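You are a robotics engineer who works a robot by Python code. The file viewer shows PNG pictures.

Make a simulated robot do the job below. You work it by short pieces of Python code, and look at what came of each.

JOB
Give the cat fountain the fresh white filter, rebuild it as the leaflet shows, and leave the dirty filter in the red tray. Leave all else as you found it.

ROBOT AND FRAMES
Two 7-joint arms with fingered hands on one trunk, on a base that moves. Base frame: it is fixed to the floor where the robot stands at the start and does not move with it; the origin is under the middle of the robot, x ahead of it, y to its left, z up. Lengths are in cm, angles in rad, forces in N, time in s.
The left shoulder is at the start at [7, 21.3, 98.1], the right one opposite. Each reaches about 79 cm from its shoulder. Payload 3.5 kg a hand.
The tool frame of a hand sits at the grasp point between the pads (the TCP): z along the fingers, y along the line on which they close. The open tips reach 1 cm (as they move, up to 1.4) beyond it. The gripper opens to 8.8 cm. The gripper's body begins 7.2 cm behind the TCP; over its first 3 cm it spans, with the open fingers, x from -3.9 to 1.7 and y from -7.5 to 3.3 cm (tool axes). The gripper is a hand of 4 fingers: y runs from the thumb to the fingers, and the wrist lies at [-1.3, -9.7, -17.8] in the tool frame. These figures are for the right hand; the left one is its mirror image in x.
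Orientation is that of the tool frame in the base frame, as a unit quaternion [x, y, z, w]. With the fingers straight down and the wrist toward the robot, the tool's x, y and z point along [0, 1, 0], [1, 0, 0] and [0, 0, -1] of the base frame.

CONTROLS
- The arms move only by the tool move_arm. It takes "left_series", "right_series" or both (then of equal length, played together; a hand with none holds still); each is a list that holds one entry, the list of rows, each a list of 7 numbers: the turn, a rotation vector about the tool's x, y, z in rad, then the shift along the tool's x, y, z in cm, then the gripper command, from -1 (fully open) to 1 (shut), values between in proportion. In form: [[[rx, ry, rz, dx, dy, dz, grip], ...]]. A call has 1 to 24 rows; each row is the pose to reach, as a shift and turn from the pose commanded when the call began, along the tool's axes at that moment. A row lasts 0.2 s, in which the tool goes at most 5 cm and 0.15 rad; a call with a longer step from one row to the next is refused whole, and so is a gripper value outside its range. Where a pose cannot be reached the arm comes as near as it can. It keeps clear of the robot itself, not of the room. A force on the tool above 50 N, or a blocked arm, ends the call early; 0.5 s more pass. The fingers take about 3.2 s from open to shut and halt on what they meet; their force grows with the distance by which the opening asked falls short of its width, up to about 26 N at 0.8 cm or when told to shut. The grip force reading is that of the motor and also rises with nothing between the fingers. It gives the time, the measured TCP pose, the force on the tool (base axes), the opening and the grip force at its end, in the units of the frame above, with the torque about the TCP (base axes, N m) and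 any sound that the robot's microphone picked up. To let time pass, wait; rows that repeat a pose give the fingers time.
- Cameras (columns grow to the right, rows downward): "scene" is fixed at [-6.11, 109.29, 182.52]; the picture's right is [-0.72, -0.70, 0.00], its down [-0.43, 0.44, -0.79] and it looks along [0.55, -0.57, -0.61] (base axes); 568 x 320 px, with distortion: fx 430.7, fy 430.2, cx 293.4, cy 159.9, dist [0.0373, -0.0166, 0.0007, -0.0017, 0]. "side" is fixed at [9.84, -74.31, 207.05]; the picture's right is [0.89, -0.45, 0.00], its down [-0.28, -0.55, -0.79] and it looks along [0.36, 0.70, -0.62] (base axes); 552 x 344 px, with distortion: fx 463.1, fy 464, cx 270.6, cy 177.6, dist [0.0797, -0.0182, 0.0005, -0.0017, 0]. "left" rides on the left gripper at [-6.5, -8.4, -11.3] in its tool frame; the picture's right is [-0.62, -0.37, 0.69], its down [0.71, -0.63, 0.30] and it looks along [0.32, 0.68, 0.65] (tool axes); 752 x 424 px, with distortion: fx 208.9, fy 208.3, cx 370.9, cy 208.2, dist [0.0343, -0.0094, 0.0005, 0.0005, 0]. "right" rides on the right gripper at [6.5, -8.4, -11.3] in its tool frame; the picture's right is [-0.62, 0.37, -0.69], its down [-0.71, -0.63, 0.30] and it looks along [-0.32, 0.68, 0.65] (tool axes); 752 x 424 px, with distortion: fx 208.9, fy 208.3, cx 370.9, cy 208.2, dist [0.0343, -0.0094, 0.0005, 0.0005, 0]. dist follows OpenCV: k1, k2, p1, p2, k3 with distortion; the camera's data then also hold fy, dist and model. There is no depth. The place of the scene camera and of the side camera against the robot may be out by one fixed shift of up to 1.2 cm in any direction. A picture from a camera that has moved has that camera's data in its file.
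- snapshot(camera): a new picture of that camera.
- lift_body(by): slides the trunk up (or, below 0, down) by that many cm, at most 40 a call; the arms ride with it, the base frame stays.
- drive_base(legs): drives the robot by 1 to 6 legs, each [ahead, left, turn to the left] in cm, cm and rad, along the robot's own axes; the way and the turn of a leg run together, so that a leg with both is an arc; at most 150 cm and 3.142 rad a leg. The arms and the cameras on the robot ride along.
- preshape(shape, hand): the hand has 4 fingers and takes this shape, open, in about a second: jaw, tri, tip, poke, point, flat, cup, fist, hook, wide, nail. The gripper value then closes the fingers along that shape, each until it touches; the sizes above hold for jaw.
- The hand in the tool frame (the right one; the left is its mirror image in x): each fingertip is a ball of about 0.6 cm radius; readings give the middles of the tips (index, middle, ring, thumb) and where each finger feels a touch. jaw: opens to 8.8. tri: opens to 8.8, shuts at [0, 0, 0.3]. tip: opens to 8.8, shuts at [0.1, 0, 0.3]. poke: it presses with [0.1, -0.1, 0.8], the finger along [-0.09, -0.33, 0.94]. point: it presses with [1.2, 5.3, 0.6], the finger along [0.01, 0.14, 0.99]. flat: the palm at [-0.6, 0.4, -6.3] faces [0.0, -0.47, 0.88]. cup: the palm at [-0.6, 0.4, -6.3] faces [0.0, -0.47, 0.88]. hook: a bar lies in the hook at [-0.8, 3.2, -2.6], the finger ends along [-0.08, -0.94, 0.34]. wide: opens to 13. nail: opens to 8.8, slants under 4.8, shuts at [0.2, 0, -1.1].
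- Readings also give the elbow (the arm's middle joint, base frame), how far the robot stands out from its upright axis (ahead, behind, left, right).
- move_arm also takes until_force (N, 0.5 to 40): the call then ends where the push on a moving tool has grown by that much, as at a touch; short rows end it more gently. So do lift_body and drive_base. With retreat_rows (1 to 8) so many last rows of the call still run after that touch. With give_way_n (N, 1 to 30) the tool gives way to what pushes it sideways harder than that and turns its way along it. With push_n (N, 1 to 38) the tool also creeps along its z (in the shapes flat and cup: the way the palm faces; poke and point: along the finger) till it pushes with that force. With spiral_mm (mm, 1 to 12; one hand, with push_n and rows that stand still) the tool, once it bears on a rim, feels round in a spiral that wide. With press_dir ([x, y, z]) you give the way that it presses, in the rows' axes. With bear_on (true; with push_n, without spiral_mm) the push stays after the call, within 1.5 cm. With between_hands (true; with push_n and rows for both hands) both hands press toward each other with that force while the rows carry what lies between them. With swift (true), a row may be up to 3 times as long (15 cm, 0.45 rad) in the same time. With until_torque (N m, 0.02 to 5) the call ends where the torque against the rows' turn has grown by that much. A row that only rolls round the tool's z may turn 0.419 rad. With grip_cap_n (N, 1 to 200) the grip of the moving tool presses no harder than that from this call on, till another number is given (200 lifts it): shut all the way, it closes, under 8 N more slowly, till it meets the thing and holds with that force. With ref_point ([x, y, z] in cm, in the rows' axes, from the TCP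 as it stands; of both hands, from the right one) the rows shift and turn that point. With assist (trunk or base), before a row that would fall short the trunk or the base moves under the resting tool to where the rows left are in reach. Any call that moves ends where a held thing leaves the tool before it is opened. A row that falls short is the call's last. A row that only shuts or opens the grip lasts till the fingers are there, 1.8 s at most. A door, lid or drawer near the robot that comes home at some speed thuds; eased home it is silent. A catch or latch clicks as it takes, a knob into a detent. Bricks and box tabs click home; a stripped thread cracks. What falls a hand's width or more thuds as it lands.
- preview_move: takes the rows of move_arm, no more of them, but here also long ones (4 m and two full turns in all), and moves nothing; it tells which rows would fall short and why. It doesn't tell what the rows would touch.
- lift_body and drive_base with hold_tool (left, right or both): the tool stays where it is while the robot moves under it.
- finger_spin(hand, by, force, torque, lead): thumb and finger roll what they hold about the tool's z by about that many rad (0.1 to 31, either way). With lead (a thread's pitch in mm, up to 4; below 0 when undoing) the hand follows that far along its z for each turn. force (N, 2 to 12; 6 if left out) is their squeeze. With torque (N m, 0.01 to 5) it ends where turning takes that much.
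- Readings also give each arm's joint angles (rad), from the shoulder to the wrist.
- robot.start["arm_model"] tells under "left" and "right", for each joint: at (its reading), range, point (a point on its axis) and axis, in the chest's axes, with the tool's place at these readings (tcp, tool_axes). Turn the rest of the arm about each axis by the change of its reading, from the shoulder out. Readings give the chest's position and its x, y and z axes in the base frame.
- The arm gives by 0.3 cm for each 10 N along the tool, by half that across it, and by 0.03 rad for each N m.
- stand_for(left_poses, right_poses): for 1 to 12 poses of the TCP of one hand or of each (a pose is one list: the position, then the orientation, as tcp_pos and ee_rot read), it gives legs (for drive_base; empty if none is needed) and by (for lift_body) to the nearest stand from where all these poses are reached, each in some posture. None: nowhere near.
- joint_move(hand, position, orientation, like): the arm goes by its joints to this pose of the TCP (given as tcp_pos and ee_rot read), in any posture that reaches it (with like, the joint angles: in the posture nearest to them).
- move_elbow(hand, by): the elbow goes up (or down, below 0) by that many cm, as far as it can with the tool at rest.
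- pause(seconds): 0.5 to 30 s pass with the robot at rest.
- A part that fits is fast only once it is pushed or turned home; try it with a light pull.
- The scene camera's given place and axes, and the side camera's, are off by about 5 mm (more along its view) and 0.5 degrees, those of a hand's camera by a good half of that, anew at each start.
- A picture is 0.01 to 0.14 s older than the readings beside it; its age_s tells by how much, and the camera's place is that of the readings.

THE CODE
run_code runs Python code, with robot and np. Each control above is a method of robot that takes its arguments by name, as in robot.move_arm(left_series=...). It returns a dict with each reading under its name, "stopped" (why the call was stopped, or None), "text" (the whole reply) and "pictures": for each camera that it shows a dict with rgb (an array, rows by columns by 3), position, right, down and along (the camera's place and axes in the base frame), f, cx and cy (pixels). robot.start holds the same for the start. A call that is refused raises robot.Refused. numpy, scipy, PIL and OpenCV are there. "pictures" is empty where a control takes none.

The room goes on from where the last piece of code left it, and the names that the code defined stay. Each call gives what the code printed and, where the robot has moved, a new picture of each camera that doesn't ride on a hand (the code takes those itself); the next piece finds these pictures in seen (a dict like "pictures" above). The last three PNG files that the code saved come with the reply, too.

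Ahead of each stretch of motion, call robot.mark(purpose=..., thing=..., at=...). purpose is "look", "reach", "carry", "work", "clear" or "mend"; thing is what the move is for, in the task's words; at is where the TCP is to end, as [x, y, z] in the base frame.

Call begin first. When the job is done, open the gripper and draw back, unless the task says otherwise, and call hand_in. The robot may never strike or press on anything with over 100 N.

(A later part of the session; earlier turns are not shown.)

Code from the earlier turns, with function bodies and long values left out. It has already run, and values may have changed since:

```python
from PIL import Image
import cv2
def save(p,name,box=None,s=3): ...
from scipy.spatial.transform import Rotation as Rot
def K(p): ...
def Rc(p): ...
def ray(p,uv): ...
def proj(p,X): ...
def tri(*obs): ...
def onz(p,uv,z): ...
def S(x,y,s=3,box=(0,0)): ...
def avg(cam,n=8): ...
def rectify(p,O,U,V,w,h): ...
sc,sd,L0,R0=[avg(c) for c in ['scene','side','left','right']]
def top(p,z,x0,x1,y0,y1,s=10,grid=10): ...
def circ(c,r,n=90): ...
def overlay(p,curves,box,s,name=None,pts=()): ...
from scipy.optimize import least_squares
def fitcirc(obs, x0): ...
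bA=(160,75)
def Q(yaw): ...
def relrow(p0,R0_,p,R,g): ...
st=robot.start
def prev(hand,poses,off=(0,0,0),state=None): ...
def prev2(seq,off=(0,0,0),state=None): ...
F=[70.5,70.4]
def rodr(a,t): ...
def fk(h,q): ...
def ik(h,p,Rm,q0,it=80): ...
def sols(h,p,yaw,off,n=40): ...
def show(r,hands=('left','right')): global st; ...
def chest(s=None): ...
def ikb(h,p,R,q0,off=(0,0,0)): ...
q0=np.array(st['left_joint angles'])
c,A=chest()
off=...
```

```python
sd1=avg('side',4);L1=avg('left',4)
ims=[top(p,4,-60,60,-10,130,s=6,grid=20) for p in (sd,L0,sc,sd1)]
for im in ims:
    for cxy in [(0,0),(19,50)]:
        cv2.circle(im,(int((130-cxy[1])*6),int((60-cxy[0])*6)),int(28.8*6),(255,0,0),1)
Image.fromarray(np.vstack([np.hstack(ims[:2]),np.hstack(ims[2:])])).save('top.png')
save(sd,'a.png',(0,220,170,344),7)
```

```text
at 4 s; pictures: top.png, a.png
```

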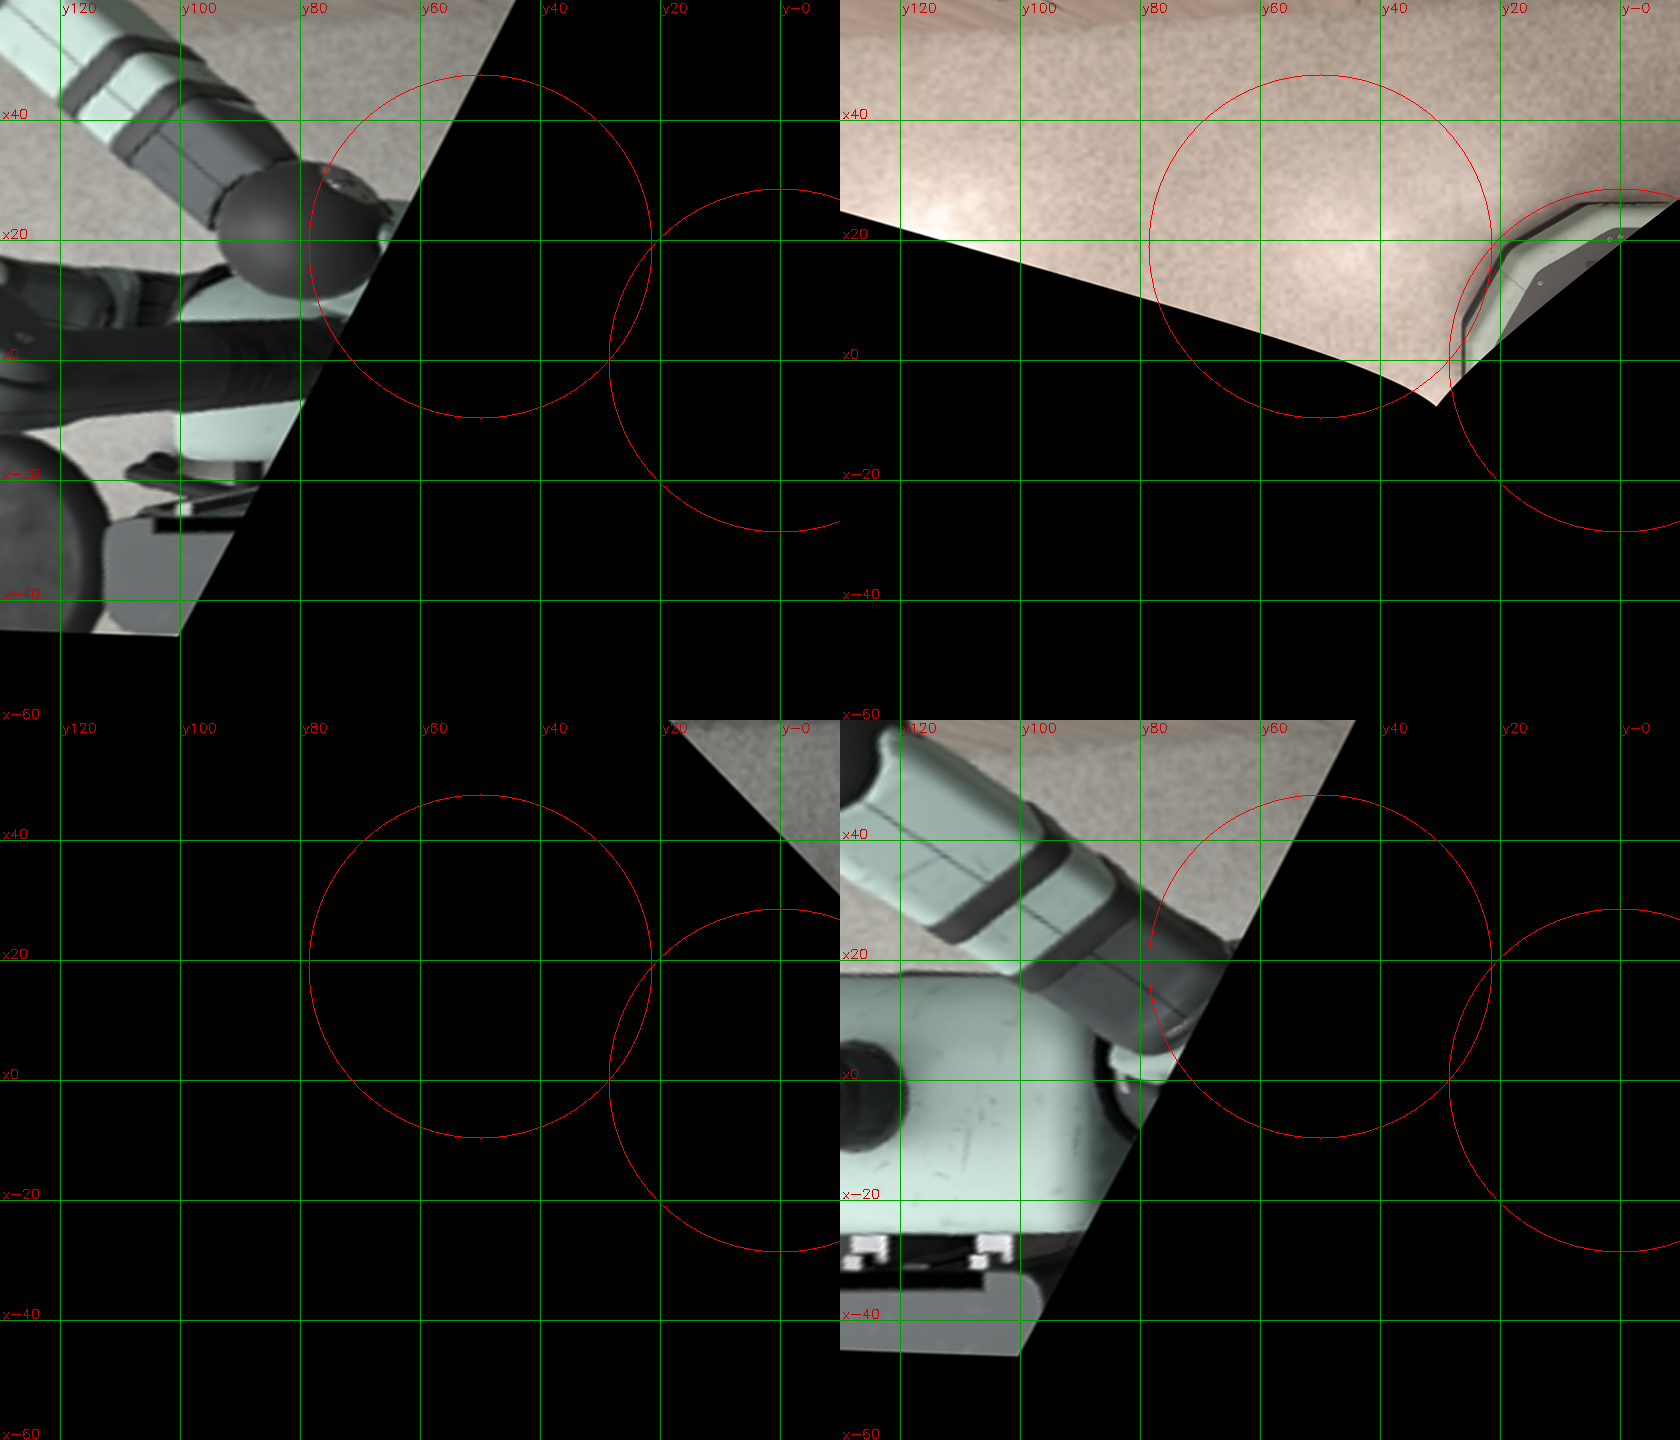

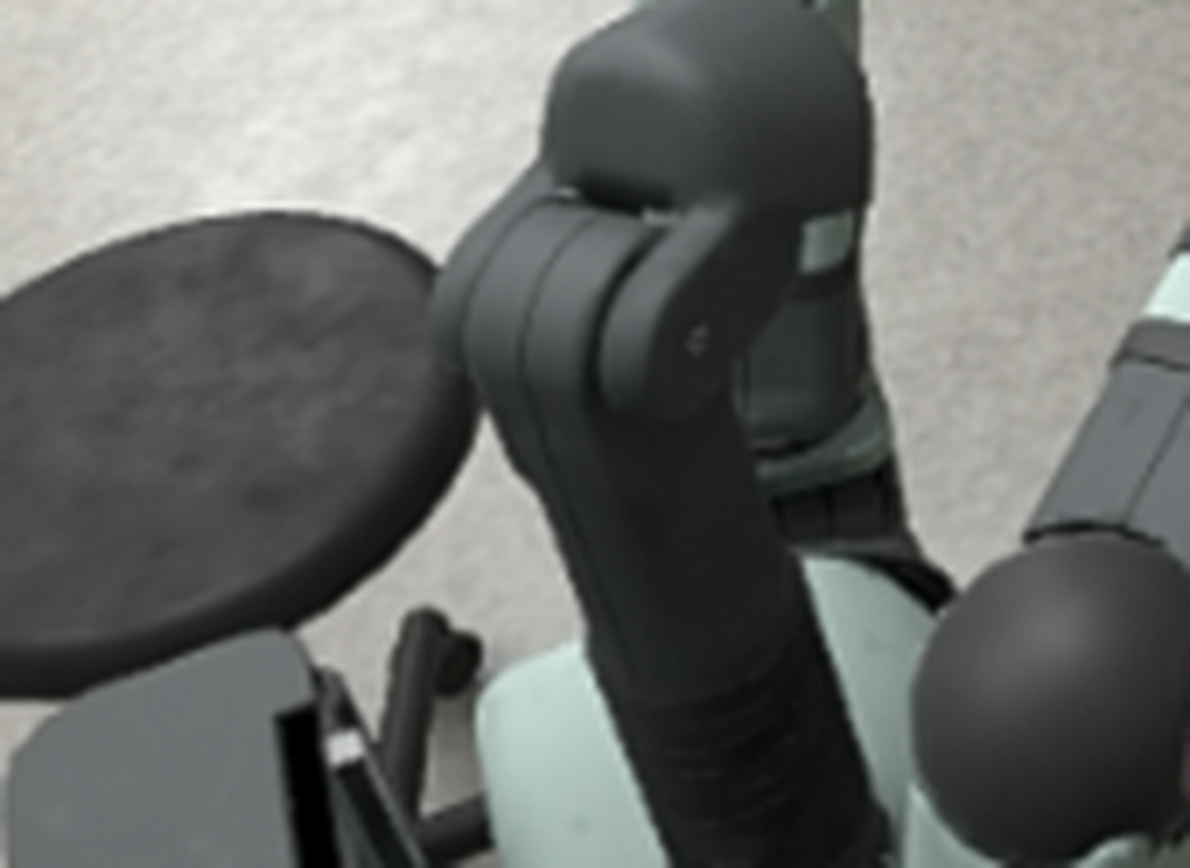

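```python
b=(0,220)
seat=[S(x,y,7,b) for x,y in [(0,303),(130,238),(280,213),(390,235),(440,275),(440,390),(380,480),(280,560),(140,625),(0,655)]]
for z in (45,50,55,60,65):
    pts=np.array([onz(sd,u,z) for u in seat])[:,:2]
    r=least_squares(lambda x:np.linalg.norm(pts-x[:2],axis=1)-x[2],[-20,80,18]);print(z,r.x,np.std(r.fun))
for z in (7,10,13):
    hub=onz(sd,S(396,846,7,b),z);t1=onz(sd,S(428,612,7,b),z);l2=onz(sd,S(487,815,7,b),z)
    a1=np.degrees(np.arctan2(*(t1-hub)[1::-1]));a2=np.degrees(np.arctan2(*(l2-hub)[1::-1]));Ln=np.linalg.norm(t1-hub)
    tips=[hub[:2]+Ln*np.array([np.cos(np.radians(a1-72*k)),np.sin(np.radians(a1-72*k))]) for k in range(5)]
    print(z,hub,t1,a1,a2,Ln);print(np.array(tips).T)
    for s_ in [(19,50),(21,50),(22,51),(23,51)]: print('  ',s_,[round(np.linalg.norm(t-s_),1) for t in tips])
print('caster',onz(sd,S(455,660,7,b),2.5))
```

```text
45 [-25.21  94.83  16.66] 0.37575693852901026
50 [-24.14  89.6   16.14] 0.3614010412970222
55 [-23.05  84.39  15.63] 0.35085161977308027
60 [-21.97  79.17  15.11] 0.3392037457702231
65 [-20.89  73.95  14.6 ] 0.3269012923648447
7 [-22.21  87.     7.  ] [-17.92 105.84   7.  ] 77.17207591685205 -4.042450706138079 19.32225918468128
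[[-17.92  -2.97 -14.61 -36.75 -38.8 ]
 [105.84  88.74  69.24  74.28  96.9 ]]
   (19, 50) [np.float64(66.9), np.float64(44.5), np.float64(38.7), np.float64(60.8), np.float64(74.4)]
   (21, 50) [np.float64(68.1), np.float64(45.6), np.float64(40.5), np.float64(62.7), np.float64(76.0)]
   (22, 51) [np.float64(67.8), np.float64(45.3), np.float64(40.9), np.float64(63.2), np.float64(76.2)]
   (23, 51) [np.float64(68.4), np.float64(45.8), np.float64(41.8), np.float64(64.1), np.float64(77.0)]
10 [-21.73  84.58  10.  ] [-17.51 103.14  10.  ] 77.19039689597753 -4.10754677871752 19.03370694320999
[[-17.51  -2.77 -14.23 -36.05 -38.08]
 [103.14  86.3   67.08  72.05  94.33]]
   (19, 50) [np.float64(64.5), np.float64(42.3), np.float64(37.4), np.float64(59.3), np.float64(72.3)]
   (21, 50) [np.float64(65.6), np.float64(43.4), np.float64(39.2), np.float64(61.2), np.float64(73.9)]
   (22, 51) [np.float64(65.4), np.float64(43.1), np.float64(39.6), np.float64(61.8), np.float64(74.1)]
   (23, 51) [np.float64(66.0), np.float64(43.7), np.float64(40.6), np.float64(62.7), np.float64(74.9)]
13 [-21.25  82.16  13.  ] [-17.09 100.44  13.  ] 77.17947827612358 -4.063365992933049 18.747373149324147
[[-17.09  -2.58 -13.87 -35.36 -37.35]
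 [100.44  83.85  64.93  69.82  91.77]]
   (19, 50) [np.float64(62.0), np.float64(40.1), np.float64(36.1), np.float64(57.9), np.float64(70.1)]
   (21, 50) [np.float64(63.2), np.float64(41.3), np.float64(37.9), np.float64(59.7), np.float64(71.8)]
   (22, 51) [np.float64(63.0), np.float64(41.0), np.float64(38.5), np.float64(60.4), np.float64(72.0)]
   (23, 51) [np.float64(63.7), np.float64(41.6), np.float64(39.4), np.float64(61.3), np.float64(72.8)]
caster [-17.38 104.59   2.5 ]
at 4 s; pictures: none, as the robot has not moved
```

```python
from scipy.spatial.transform import Slerp
from scipy.interpolate import PchipInterpolator
G={'left':-1.,'right':-1.}
def gw(w): return float(np.clip(1-2*w/8.8,-1,1))
def pose(h): return np.array(st[h+'_tcp_pos']),Rot.from_quat(st[h+'_ee_rot'])
def path(h,wps,n=None,step=3.6,g=None,gspan=(0,1),start=None,ease=True):
    p0,R0_=start or pose(h)
    Ps=[p0]+[np.array(w[0],float) for w in wps]
    Rs=[R0_]
    for w in wps: Rs.append(Rs[-1] if w[1] is None else (Q(w[1]) if np.isscalar(w[1]) else w[1]))
    d=[max(np.linalg.norm(Ps[i+1]-Ps[i]),(Rs[i].inv()*Rs[i+1]).magnitude()*34,1e-3) for i in range(len(wps))]
    s=np.r_[0,np.cumsum(d)]
    f=PchipInterpolator(s,np.array(Ps));sl=Slerp(s,Rot.concatenate(Rs))
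    if n is None: n=int(np.ceil(s[-1]/step))+2
    v=np.ones(n)
    if ease and n>=4: v[0]=.4;v[1]=.8;v[-1]=.3;v[-2]=.7
    u=np.clip(np.cumsum(v)/v.sum()*s[-1],0,s[-1])
    g0=G[h];g1=g0 if g is None else g
    rows=[]
    for k,ui in enumerate(u):
        a=np.clip(((k+1)/n-gspan[0])/(gspan[1]-gspan[0]),0,1)
        rows.append([float(x) for x in relrow(p0,R0_,f(ui),sl(ui),g0+(g1-g0)*a)])
    return rows
def run(left=None,right=None,check=True,**kw):
    a={}
    if left is not None:a['left_series']=[left]
    if right is not None:a['right_series']=[right]
    if check:
        t=robot.preview_move(**a)['text']
        if 'every row is in reach' not in t:
            print('PREVIEW',t);raise RuntimeError('not in reach')
    r=robot.move_arm(**a,**kw)
    if left is not None:G['left']=left[-1][6]
    if right is not None:G['right']=right[-1][6]
    show(r,[h for h,x in (('left',left),('right',right)) if x is not None]);return r
robot.mark(purpose='reach',thing='flower of the cat fountain',at=[70.5,70.4,105.3])
st=robot.preshape(shape='tri',hand='right');st=robot.preshape(shape='tri',hand='left')
print(st['right_fingertips'],st['left_fingertips'])
r=run(left=path('left',[([32.5,35.5,111],-35)],n=11),right=path('right',[([47.5,15.5,112],50)],n=11))
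assert not r['stopped']
show(robot.drive_base(legs=[[20.5,50.5,0]]))
L1=avg('left',4);R1=avg('right',4)
save(L1,'left.png',s=2);save(R1,'right.png',s=2)
```

```text
[[0.71, 4.9, 0.17], [-0.67, 5.03, 0.33], [-2.09, -0.58, -4.68], [-0.03, -5.04, 0.16]] [[-0.73, 4.94, 0.17], [0.71, 5.06, 0.26], [2.12, -0.54, -4.23], [0.07, -5.02, 0.08]]
clock: 9.5
left_tcp_pos: [32.38, 35.49, 111.13]
left_ee_rot: [0.887, 0.461, -0.002, 0.001]
left_force: [-0.4, -0.5, 0.1]
left_ft_torque: [0.02, -0.04, 0.03]
left_gripper_width: 8.63
left_grasp_force: 0.1
left_joint angles: [2.66, 0.089, -1.248, 2.337, -1.206, -0.398, -1.25]
left_elbow: [21.37, 26.56, 149.58]
right_tcp_pos: [47.31, 15.28, 112.13]
right_ee_rot: [0.342, 0.94, 0.003, 0.004]
right_force: [0.2, 0.9, 0.4]
right_ft_torque: [-0.01, -0.03, 0.02]
right_gripper_width: 8.66
right_grasp_force: 0.1
right_joint angles: [2.47, -0.208, 0.803, 1.602, 0.215, -0.246, -0.353]
right_elbow: [26.32, -13.12, 145.26]
left joints allow a turn about the tool's z of: [2.443, -0.349]
right joints allow a turn about the tool's z of: [0.175, -1.396]
robot x, y, heading: [-0.09, -0.13, 0.002]
chest position: [0.24, 0.05, 124.13]
clock: 13.4
left_tcp_pos: [52.49, 84.59, 111.04]
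left_ee_rot: [0.886, 0.463, -0.002, 0.0]
left_force: [0.5, 0.3, 0.5]
left_ft_torque: [-0.01, -0.01, 0.03]
left_gripper_width: 8.63
left_grasp_force: 0.1
left_joint angles: [2.658, 0.086, -1.248, 2.34, -1.206, -0.394, -1.251]
left_elbow: [41.55, 75.97, 149.84]
right_tcp_pos: [67.45, 64.66, 112.29]
right_ee_rot: [0.339, 0.941, 0.002, 0.003]
right_force: [0.5, 0.2, -0.4]
right_ft_torque: [-0.04, 0.03, -0.03]
right_gripper_width: 8.66
right_grasp_force: 0.0
right_joint angles: [2.471, -0.206, 0.803, 1.602, 0.215, -0.246, -0.353]
right_elbow: [46.4, 36.18, 145.02]
robot x, y, heading: [20.23, 49.22, 0.003]
chest position: [20.57, 49.27, 124.07]
at 13 s; pictures: scene, side, left.png, right.png
```

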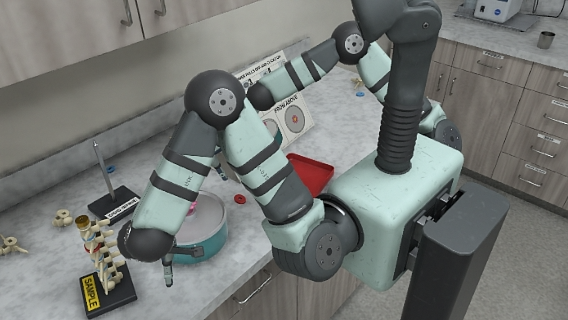

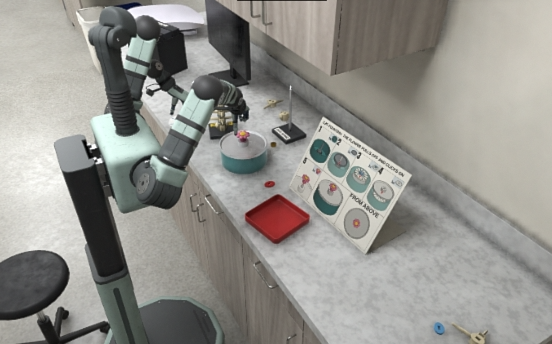

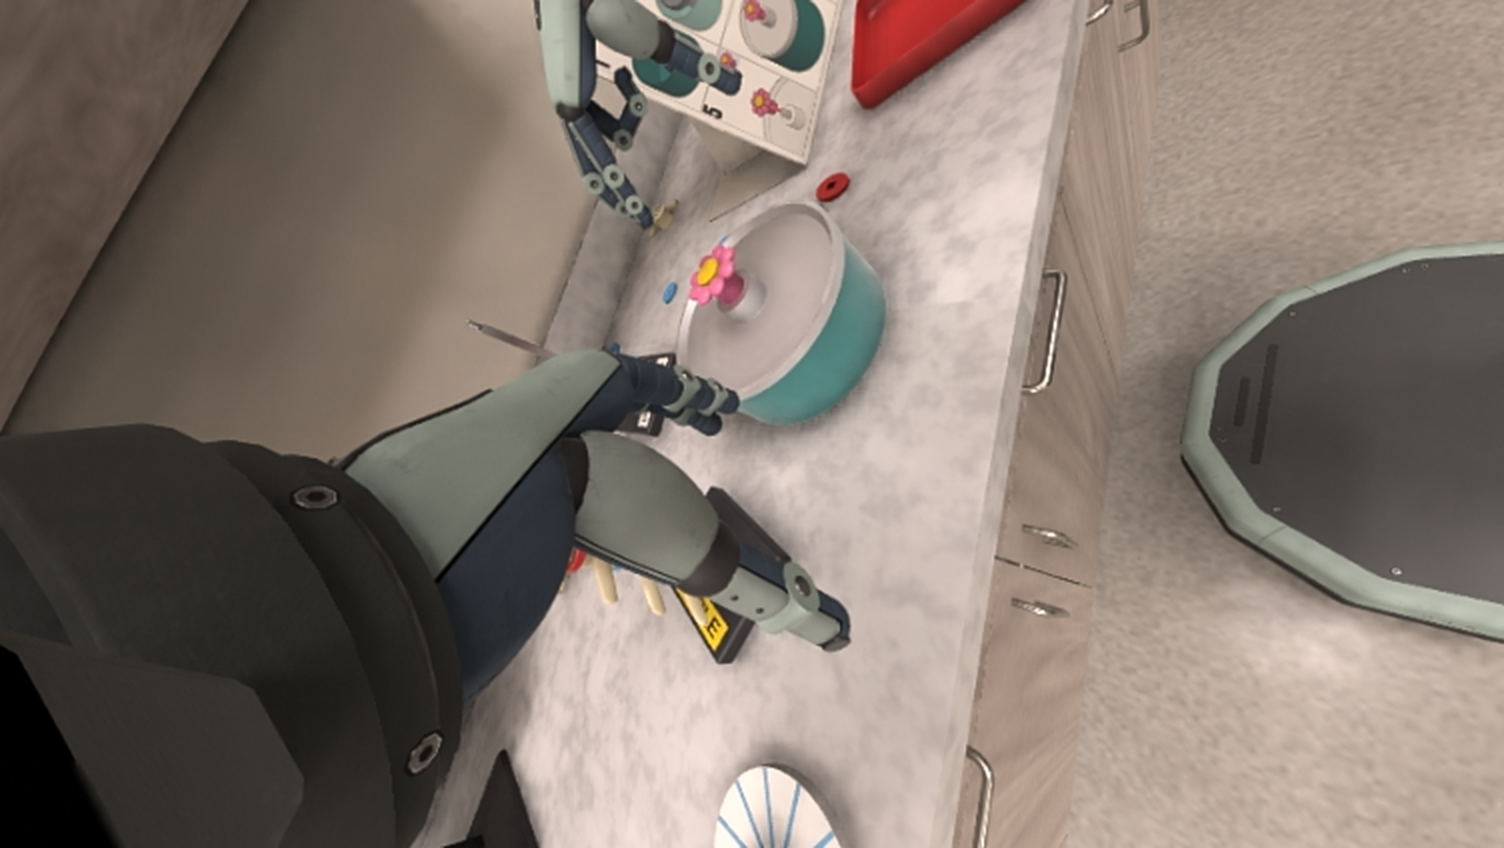

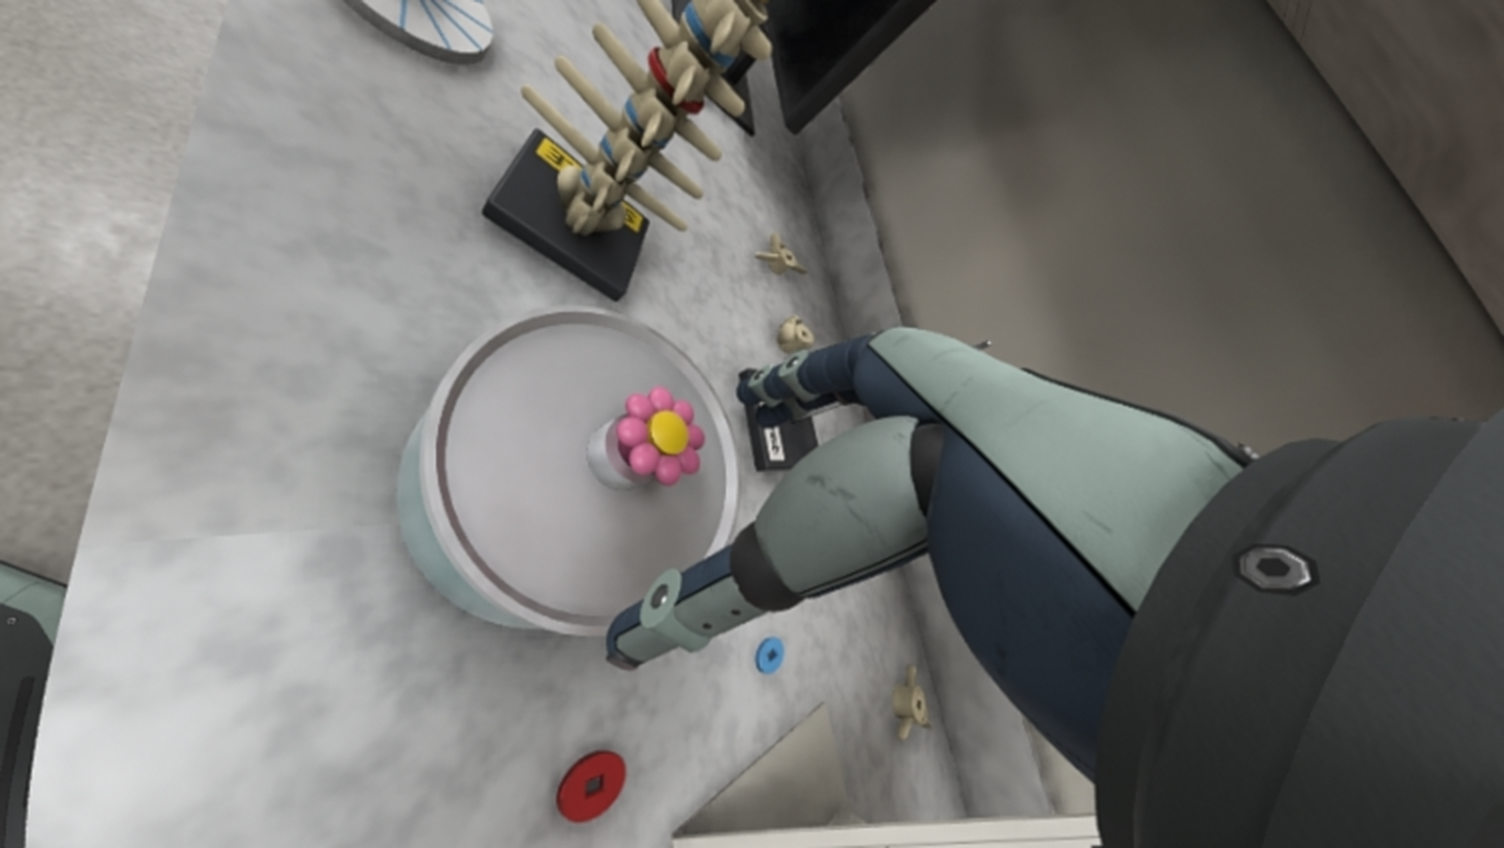

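```python
def blob(p,box,lo,hi):
    hsv=cv2.cvtColor(p['rgb'],cv2.COLOR_RGB2HSV);m=cv2.inRange(hsv,lo,hi)
    mm=np.zeros_like(m);mm[box[1]:box[3],box[0]:box[2]]=m[box[1]:box[3],box[0]:box[2]]
    ys,xs=np.nonzero(mm);return (xs.mean(),ys.mean())
YEL=((17,120,90),(35,255,255))
uL=blob(L1,(340,120,370,150),*YEL);uR=blob(R1,(315,195,355,235),*YEL)
print(uL,uR,tri((L1,uL),(R1,uR)))
print('red',tri((L1,S(832,187,2)),(R1,S(593,786,2))))
print('leaf BL',tri((L1,S(806,165,2)),(R1,S(673,838,2))))
print('spine base corner',tri((L1,S(716,489,2)),(R1,S(622,296,2))))
print(L1['position'],R1['position'])
bL=(325,90,455,220);bR=(270,175,370,265)
save(L1,'a.png',bL,8);save(R1,'b.png',bR,10)
Image.fromarray(np.hstack([top(p,105.4,65,76,65,76,s=60,grid=1) for p in (L1,R1)])).save('top.png')
```

```text
(np.float64(353.55555555555554), np.float64(135.44444444444446)) (np.float64(333.57361963190186), np.float64(215.91717791411043)) (array([ 70.37,  69.34, 105.51]), [0.22, 0.22])
red (array([73.03, 50.25, 92.25]), [0.56, 0.56])
leaf BL (array([78.93, 45.08, 92.08]), [0.51, 0.51])
spine base corner (array([74.46, 86.57, 93.98]), [0.14, 0.14])
[ 41.71  84.16 122.5 ] [ 57.09  62.16 123.47]
at 13 s; pictures: a.png, b.png, top.png
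```

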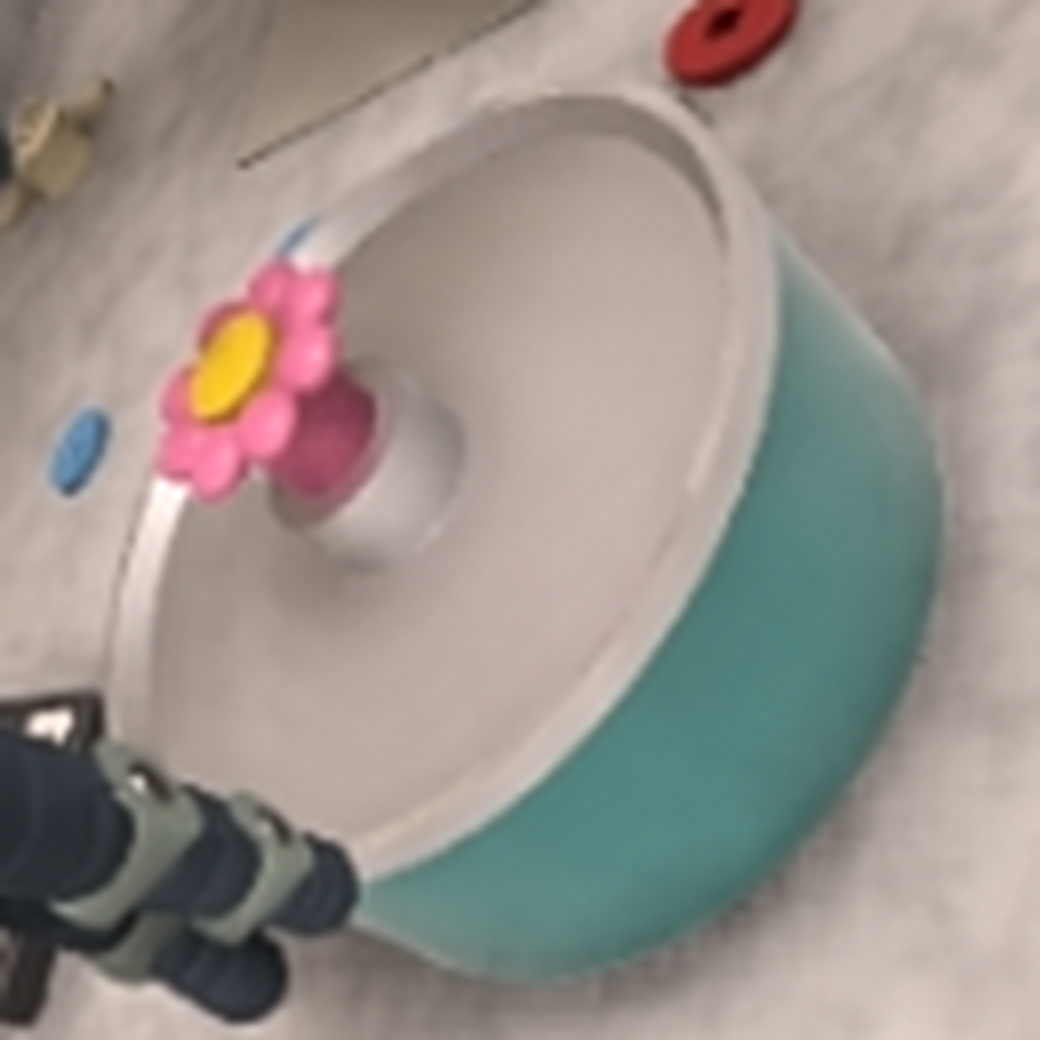

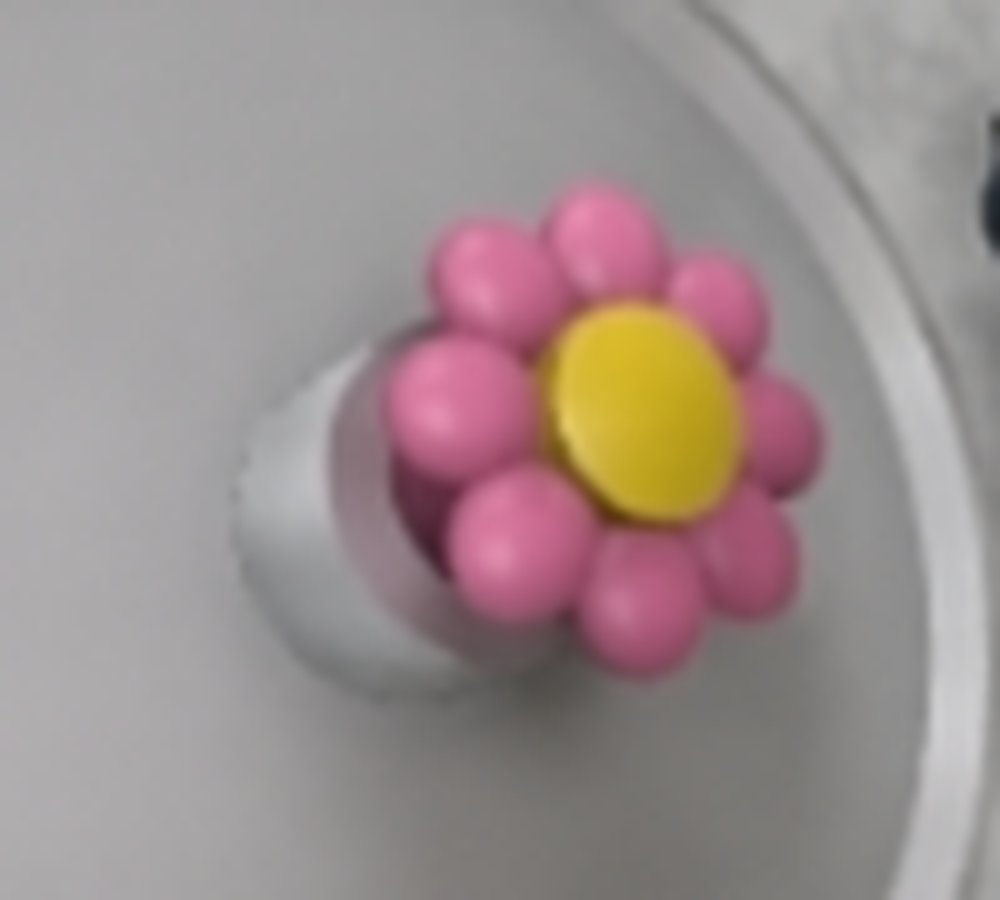

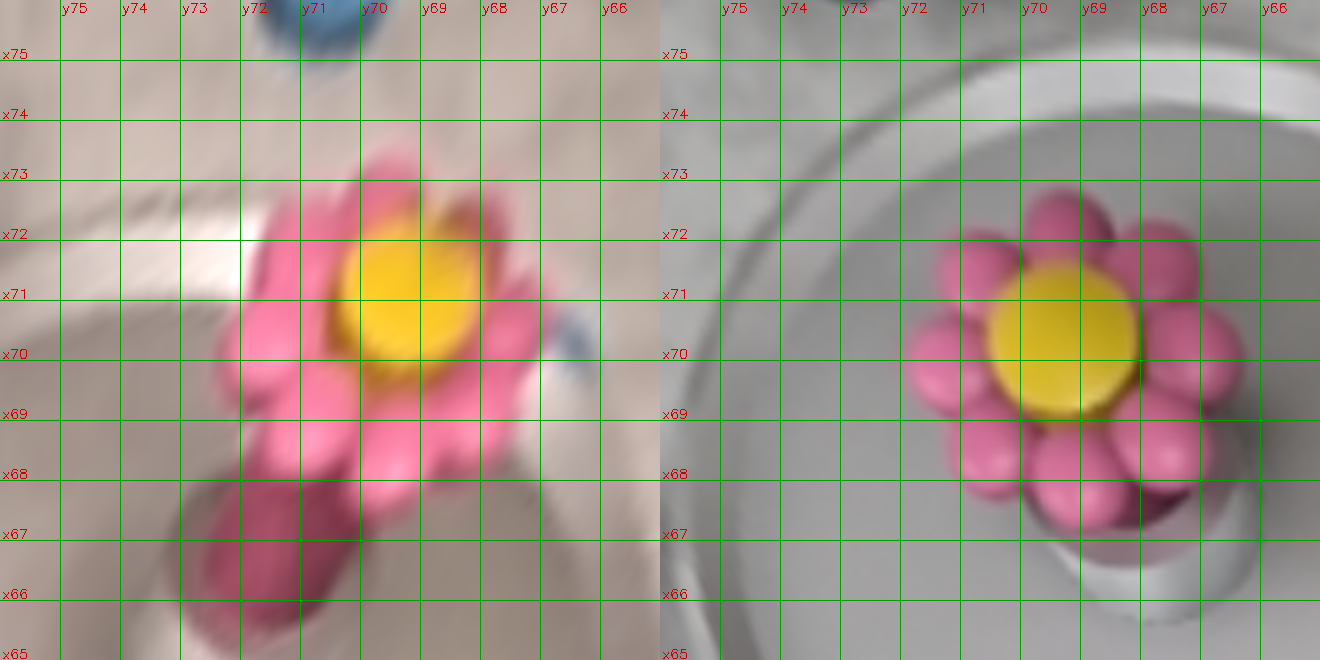

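```python
def tips(h,s=None):
    s=s or st
    return np.array(s[h+'_tcp_pos'])+Rot.from_quat(s[h+'_ee_rot']).apply(np.array(s[h+'_fingertips']))
def ball(p,X,r=.6,n=30):
    d=X-np.array(p['position']);d/=np.linalg.norm(d);a=np.cross(d,[0,0,1.]);a/=np.linalg.norm(a);b=np.cross(d,a)
    t=np.linspace(0,2*np.pi,n);return X+r*(np.outer(np.cos(t),a)+np.outer(np.sin(t),b))
st1=st
overlay(R1,[ball(R1,x) for x in tips('right')],(280,160,440,345),6,'a.png')
overlay(L1,[ball(L1,x) for x in tips('left')],(310,160,450,345),6,'b.png')
overlay(L1,[ball(L1,x) for x in tips('right')],(255,0,385,125),8,'c.png')
print(prev2([(None,([70.3,69.3,109],70.5)),(None,([70.3,69.3,104.8],70.5)),(None,([70.3,69.3,112],70.5)),(None,([62,10,106],0))]))
```

```text
every row is in reach
at 13 s; pictures: scene, side, a.png, b.png, c.png
```

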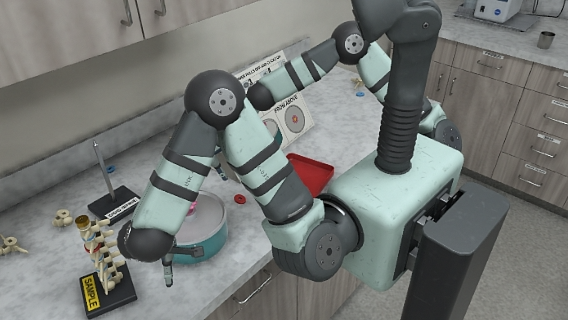

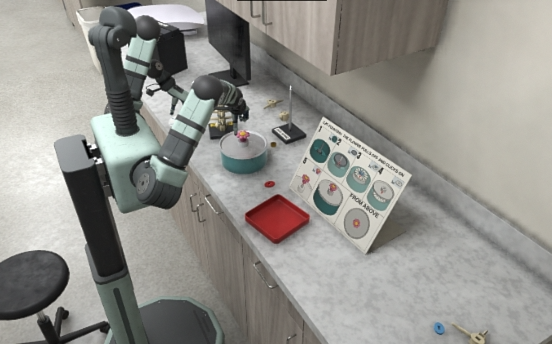

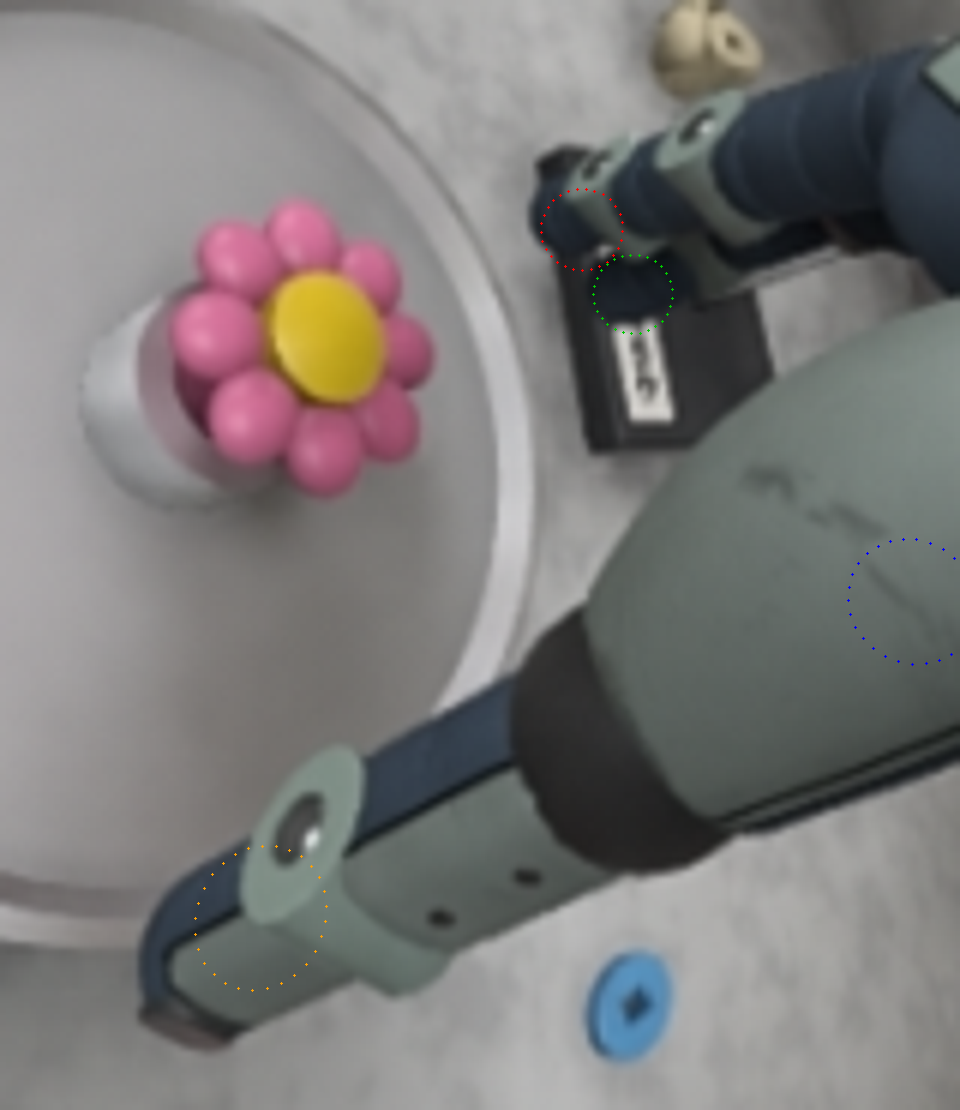

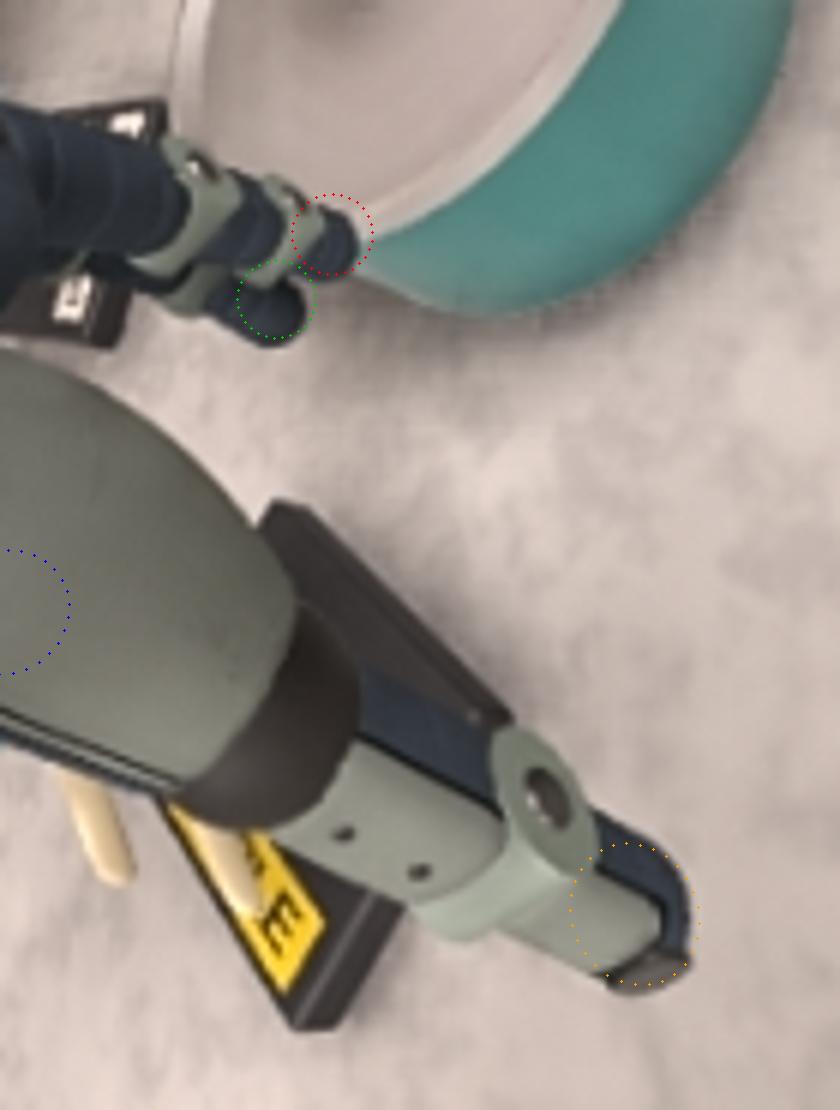

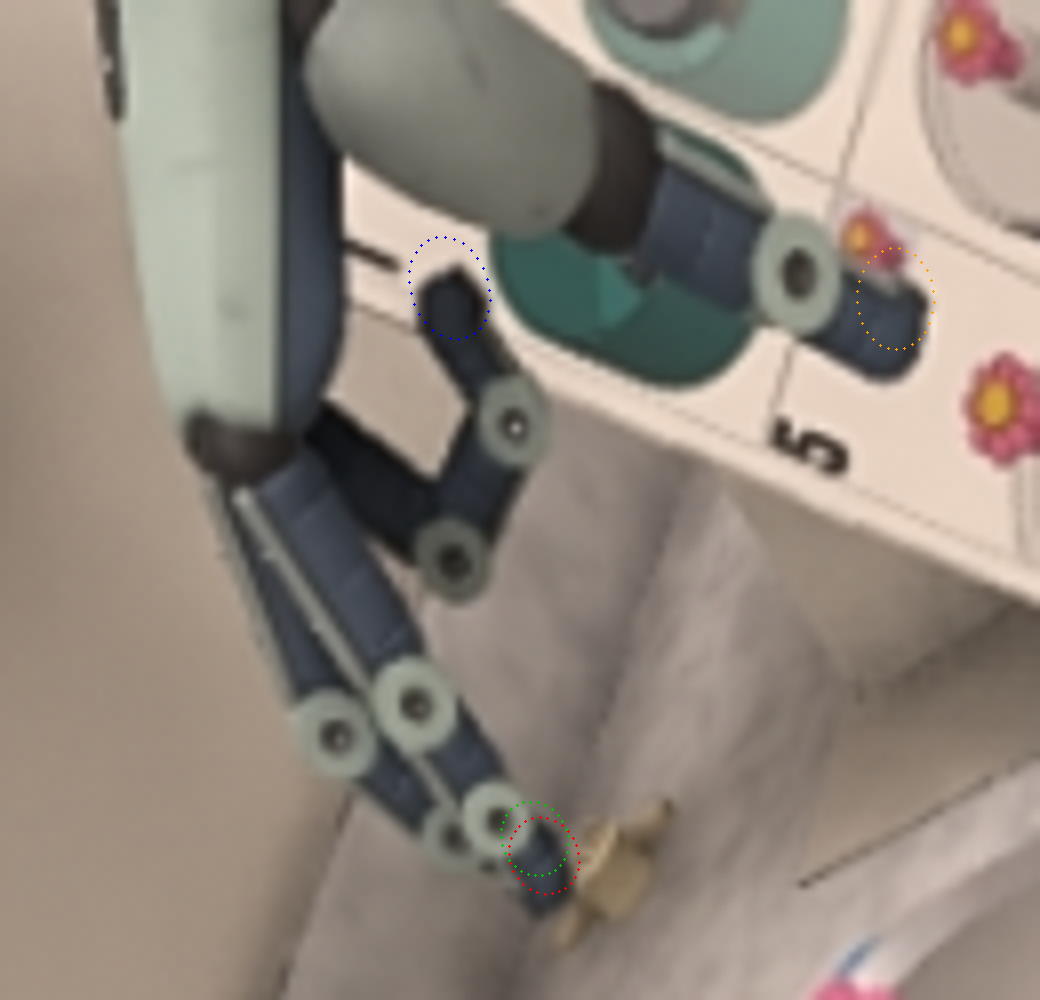

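```python
robot.mark(purpose='reach',thing='flower of the cat fountain',at=[70.4,69.4,105.0])
run(right=path('right',[([70.4,69.4,108.5],70.5)],n=7,g=gw(7.4)))
st2=st
L2=avg('left',4);R2=avg('right',4)
save(R2,'right.png',s=2);save(L2,'a.png',(270,30,430,190),7)
print(st['right_fingertips'])
```

```text
clock: 15.3
right_tcp_pos: [70.52, 69.36, 108.43]
right_ee_rot: [0.172, 0.985, -0.001, 0.001]
right_force: [-0.5, -1.3, -0.4]
right_ft_torque: [-0.03, 0.01, -0.01]
right_gripper_width: 7.28
right_grasp_force: 0.2
right_joint angles: [2.208, -0.328, 0.702, 1.21, 0.012, -0.469, -0.661]
right_elbow: [50.59, 39.45, 138.7]
right joints allow a turn about the tool's z of: [0.0, -0.698]
robot x, y, heading: [20.23, 49.22, 0.003]
chest position: [20.6, 49.3, 124.07]
[[0.69, 3.89, 0.46], [-0.73, 3.89, 0.38], [-2.06, -0.6, -4.76], [0.04, -3.67, 0.44]]
at 15 s; pictures: scene, side, right.png, a.png
```

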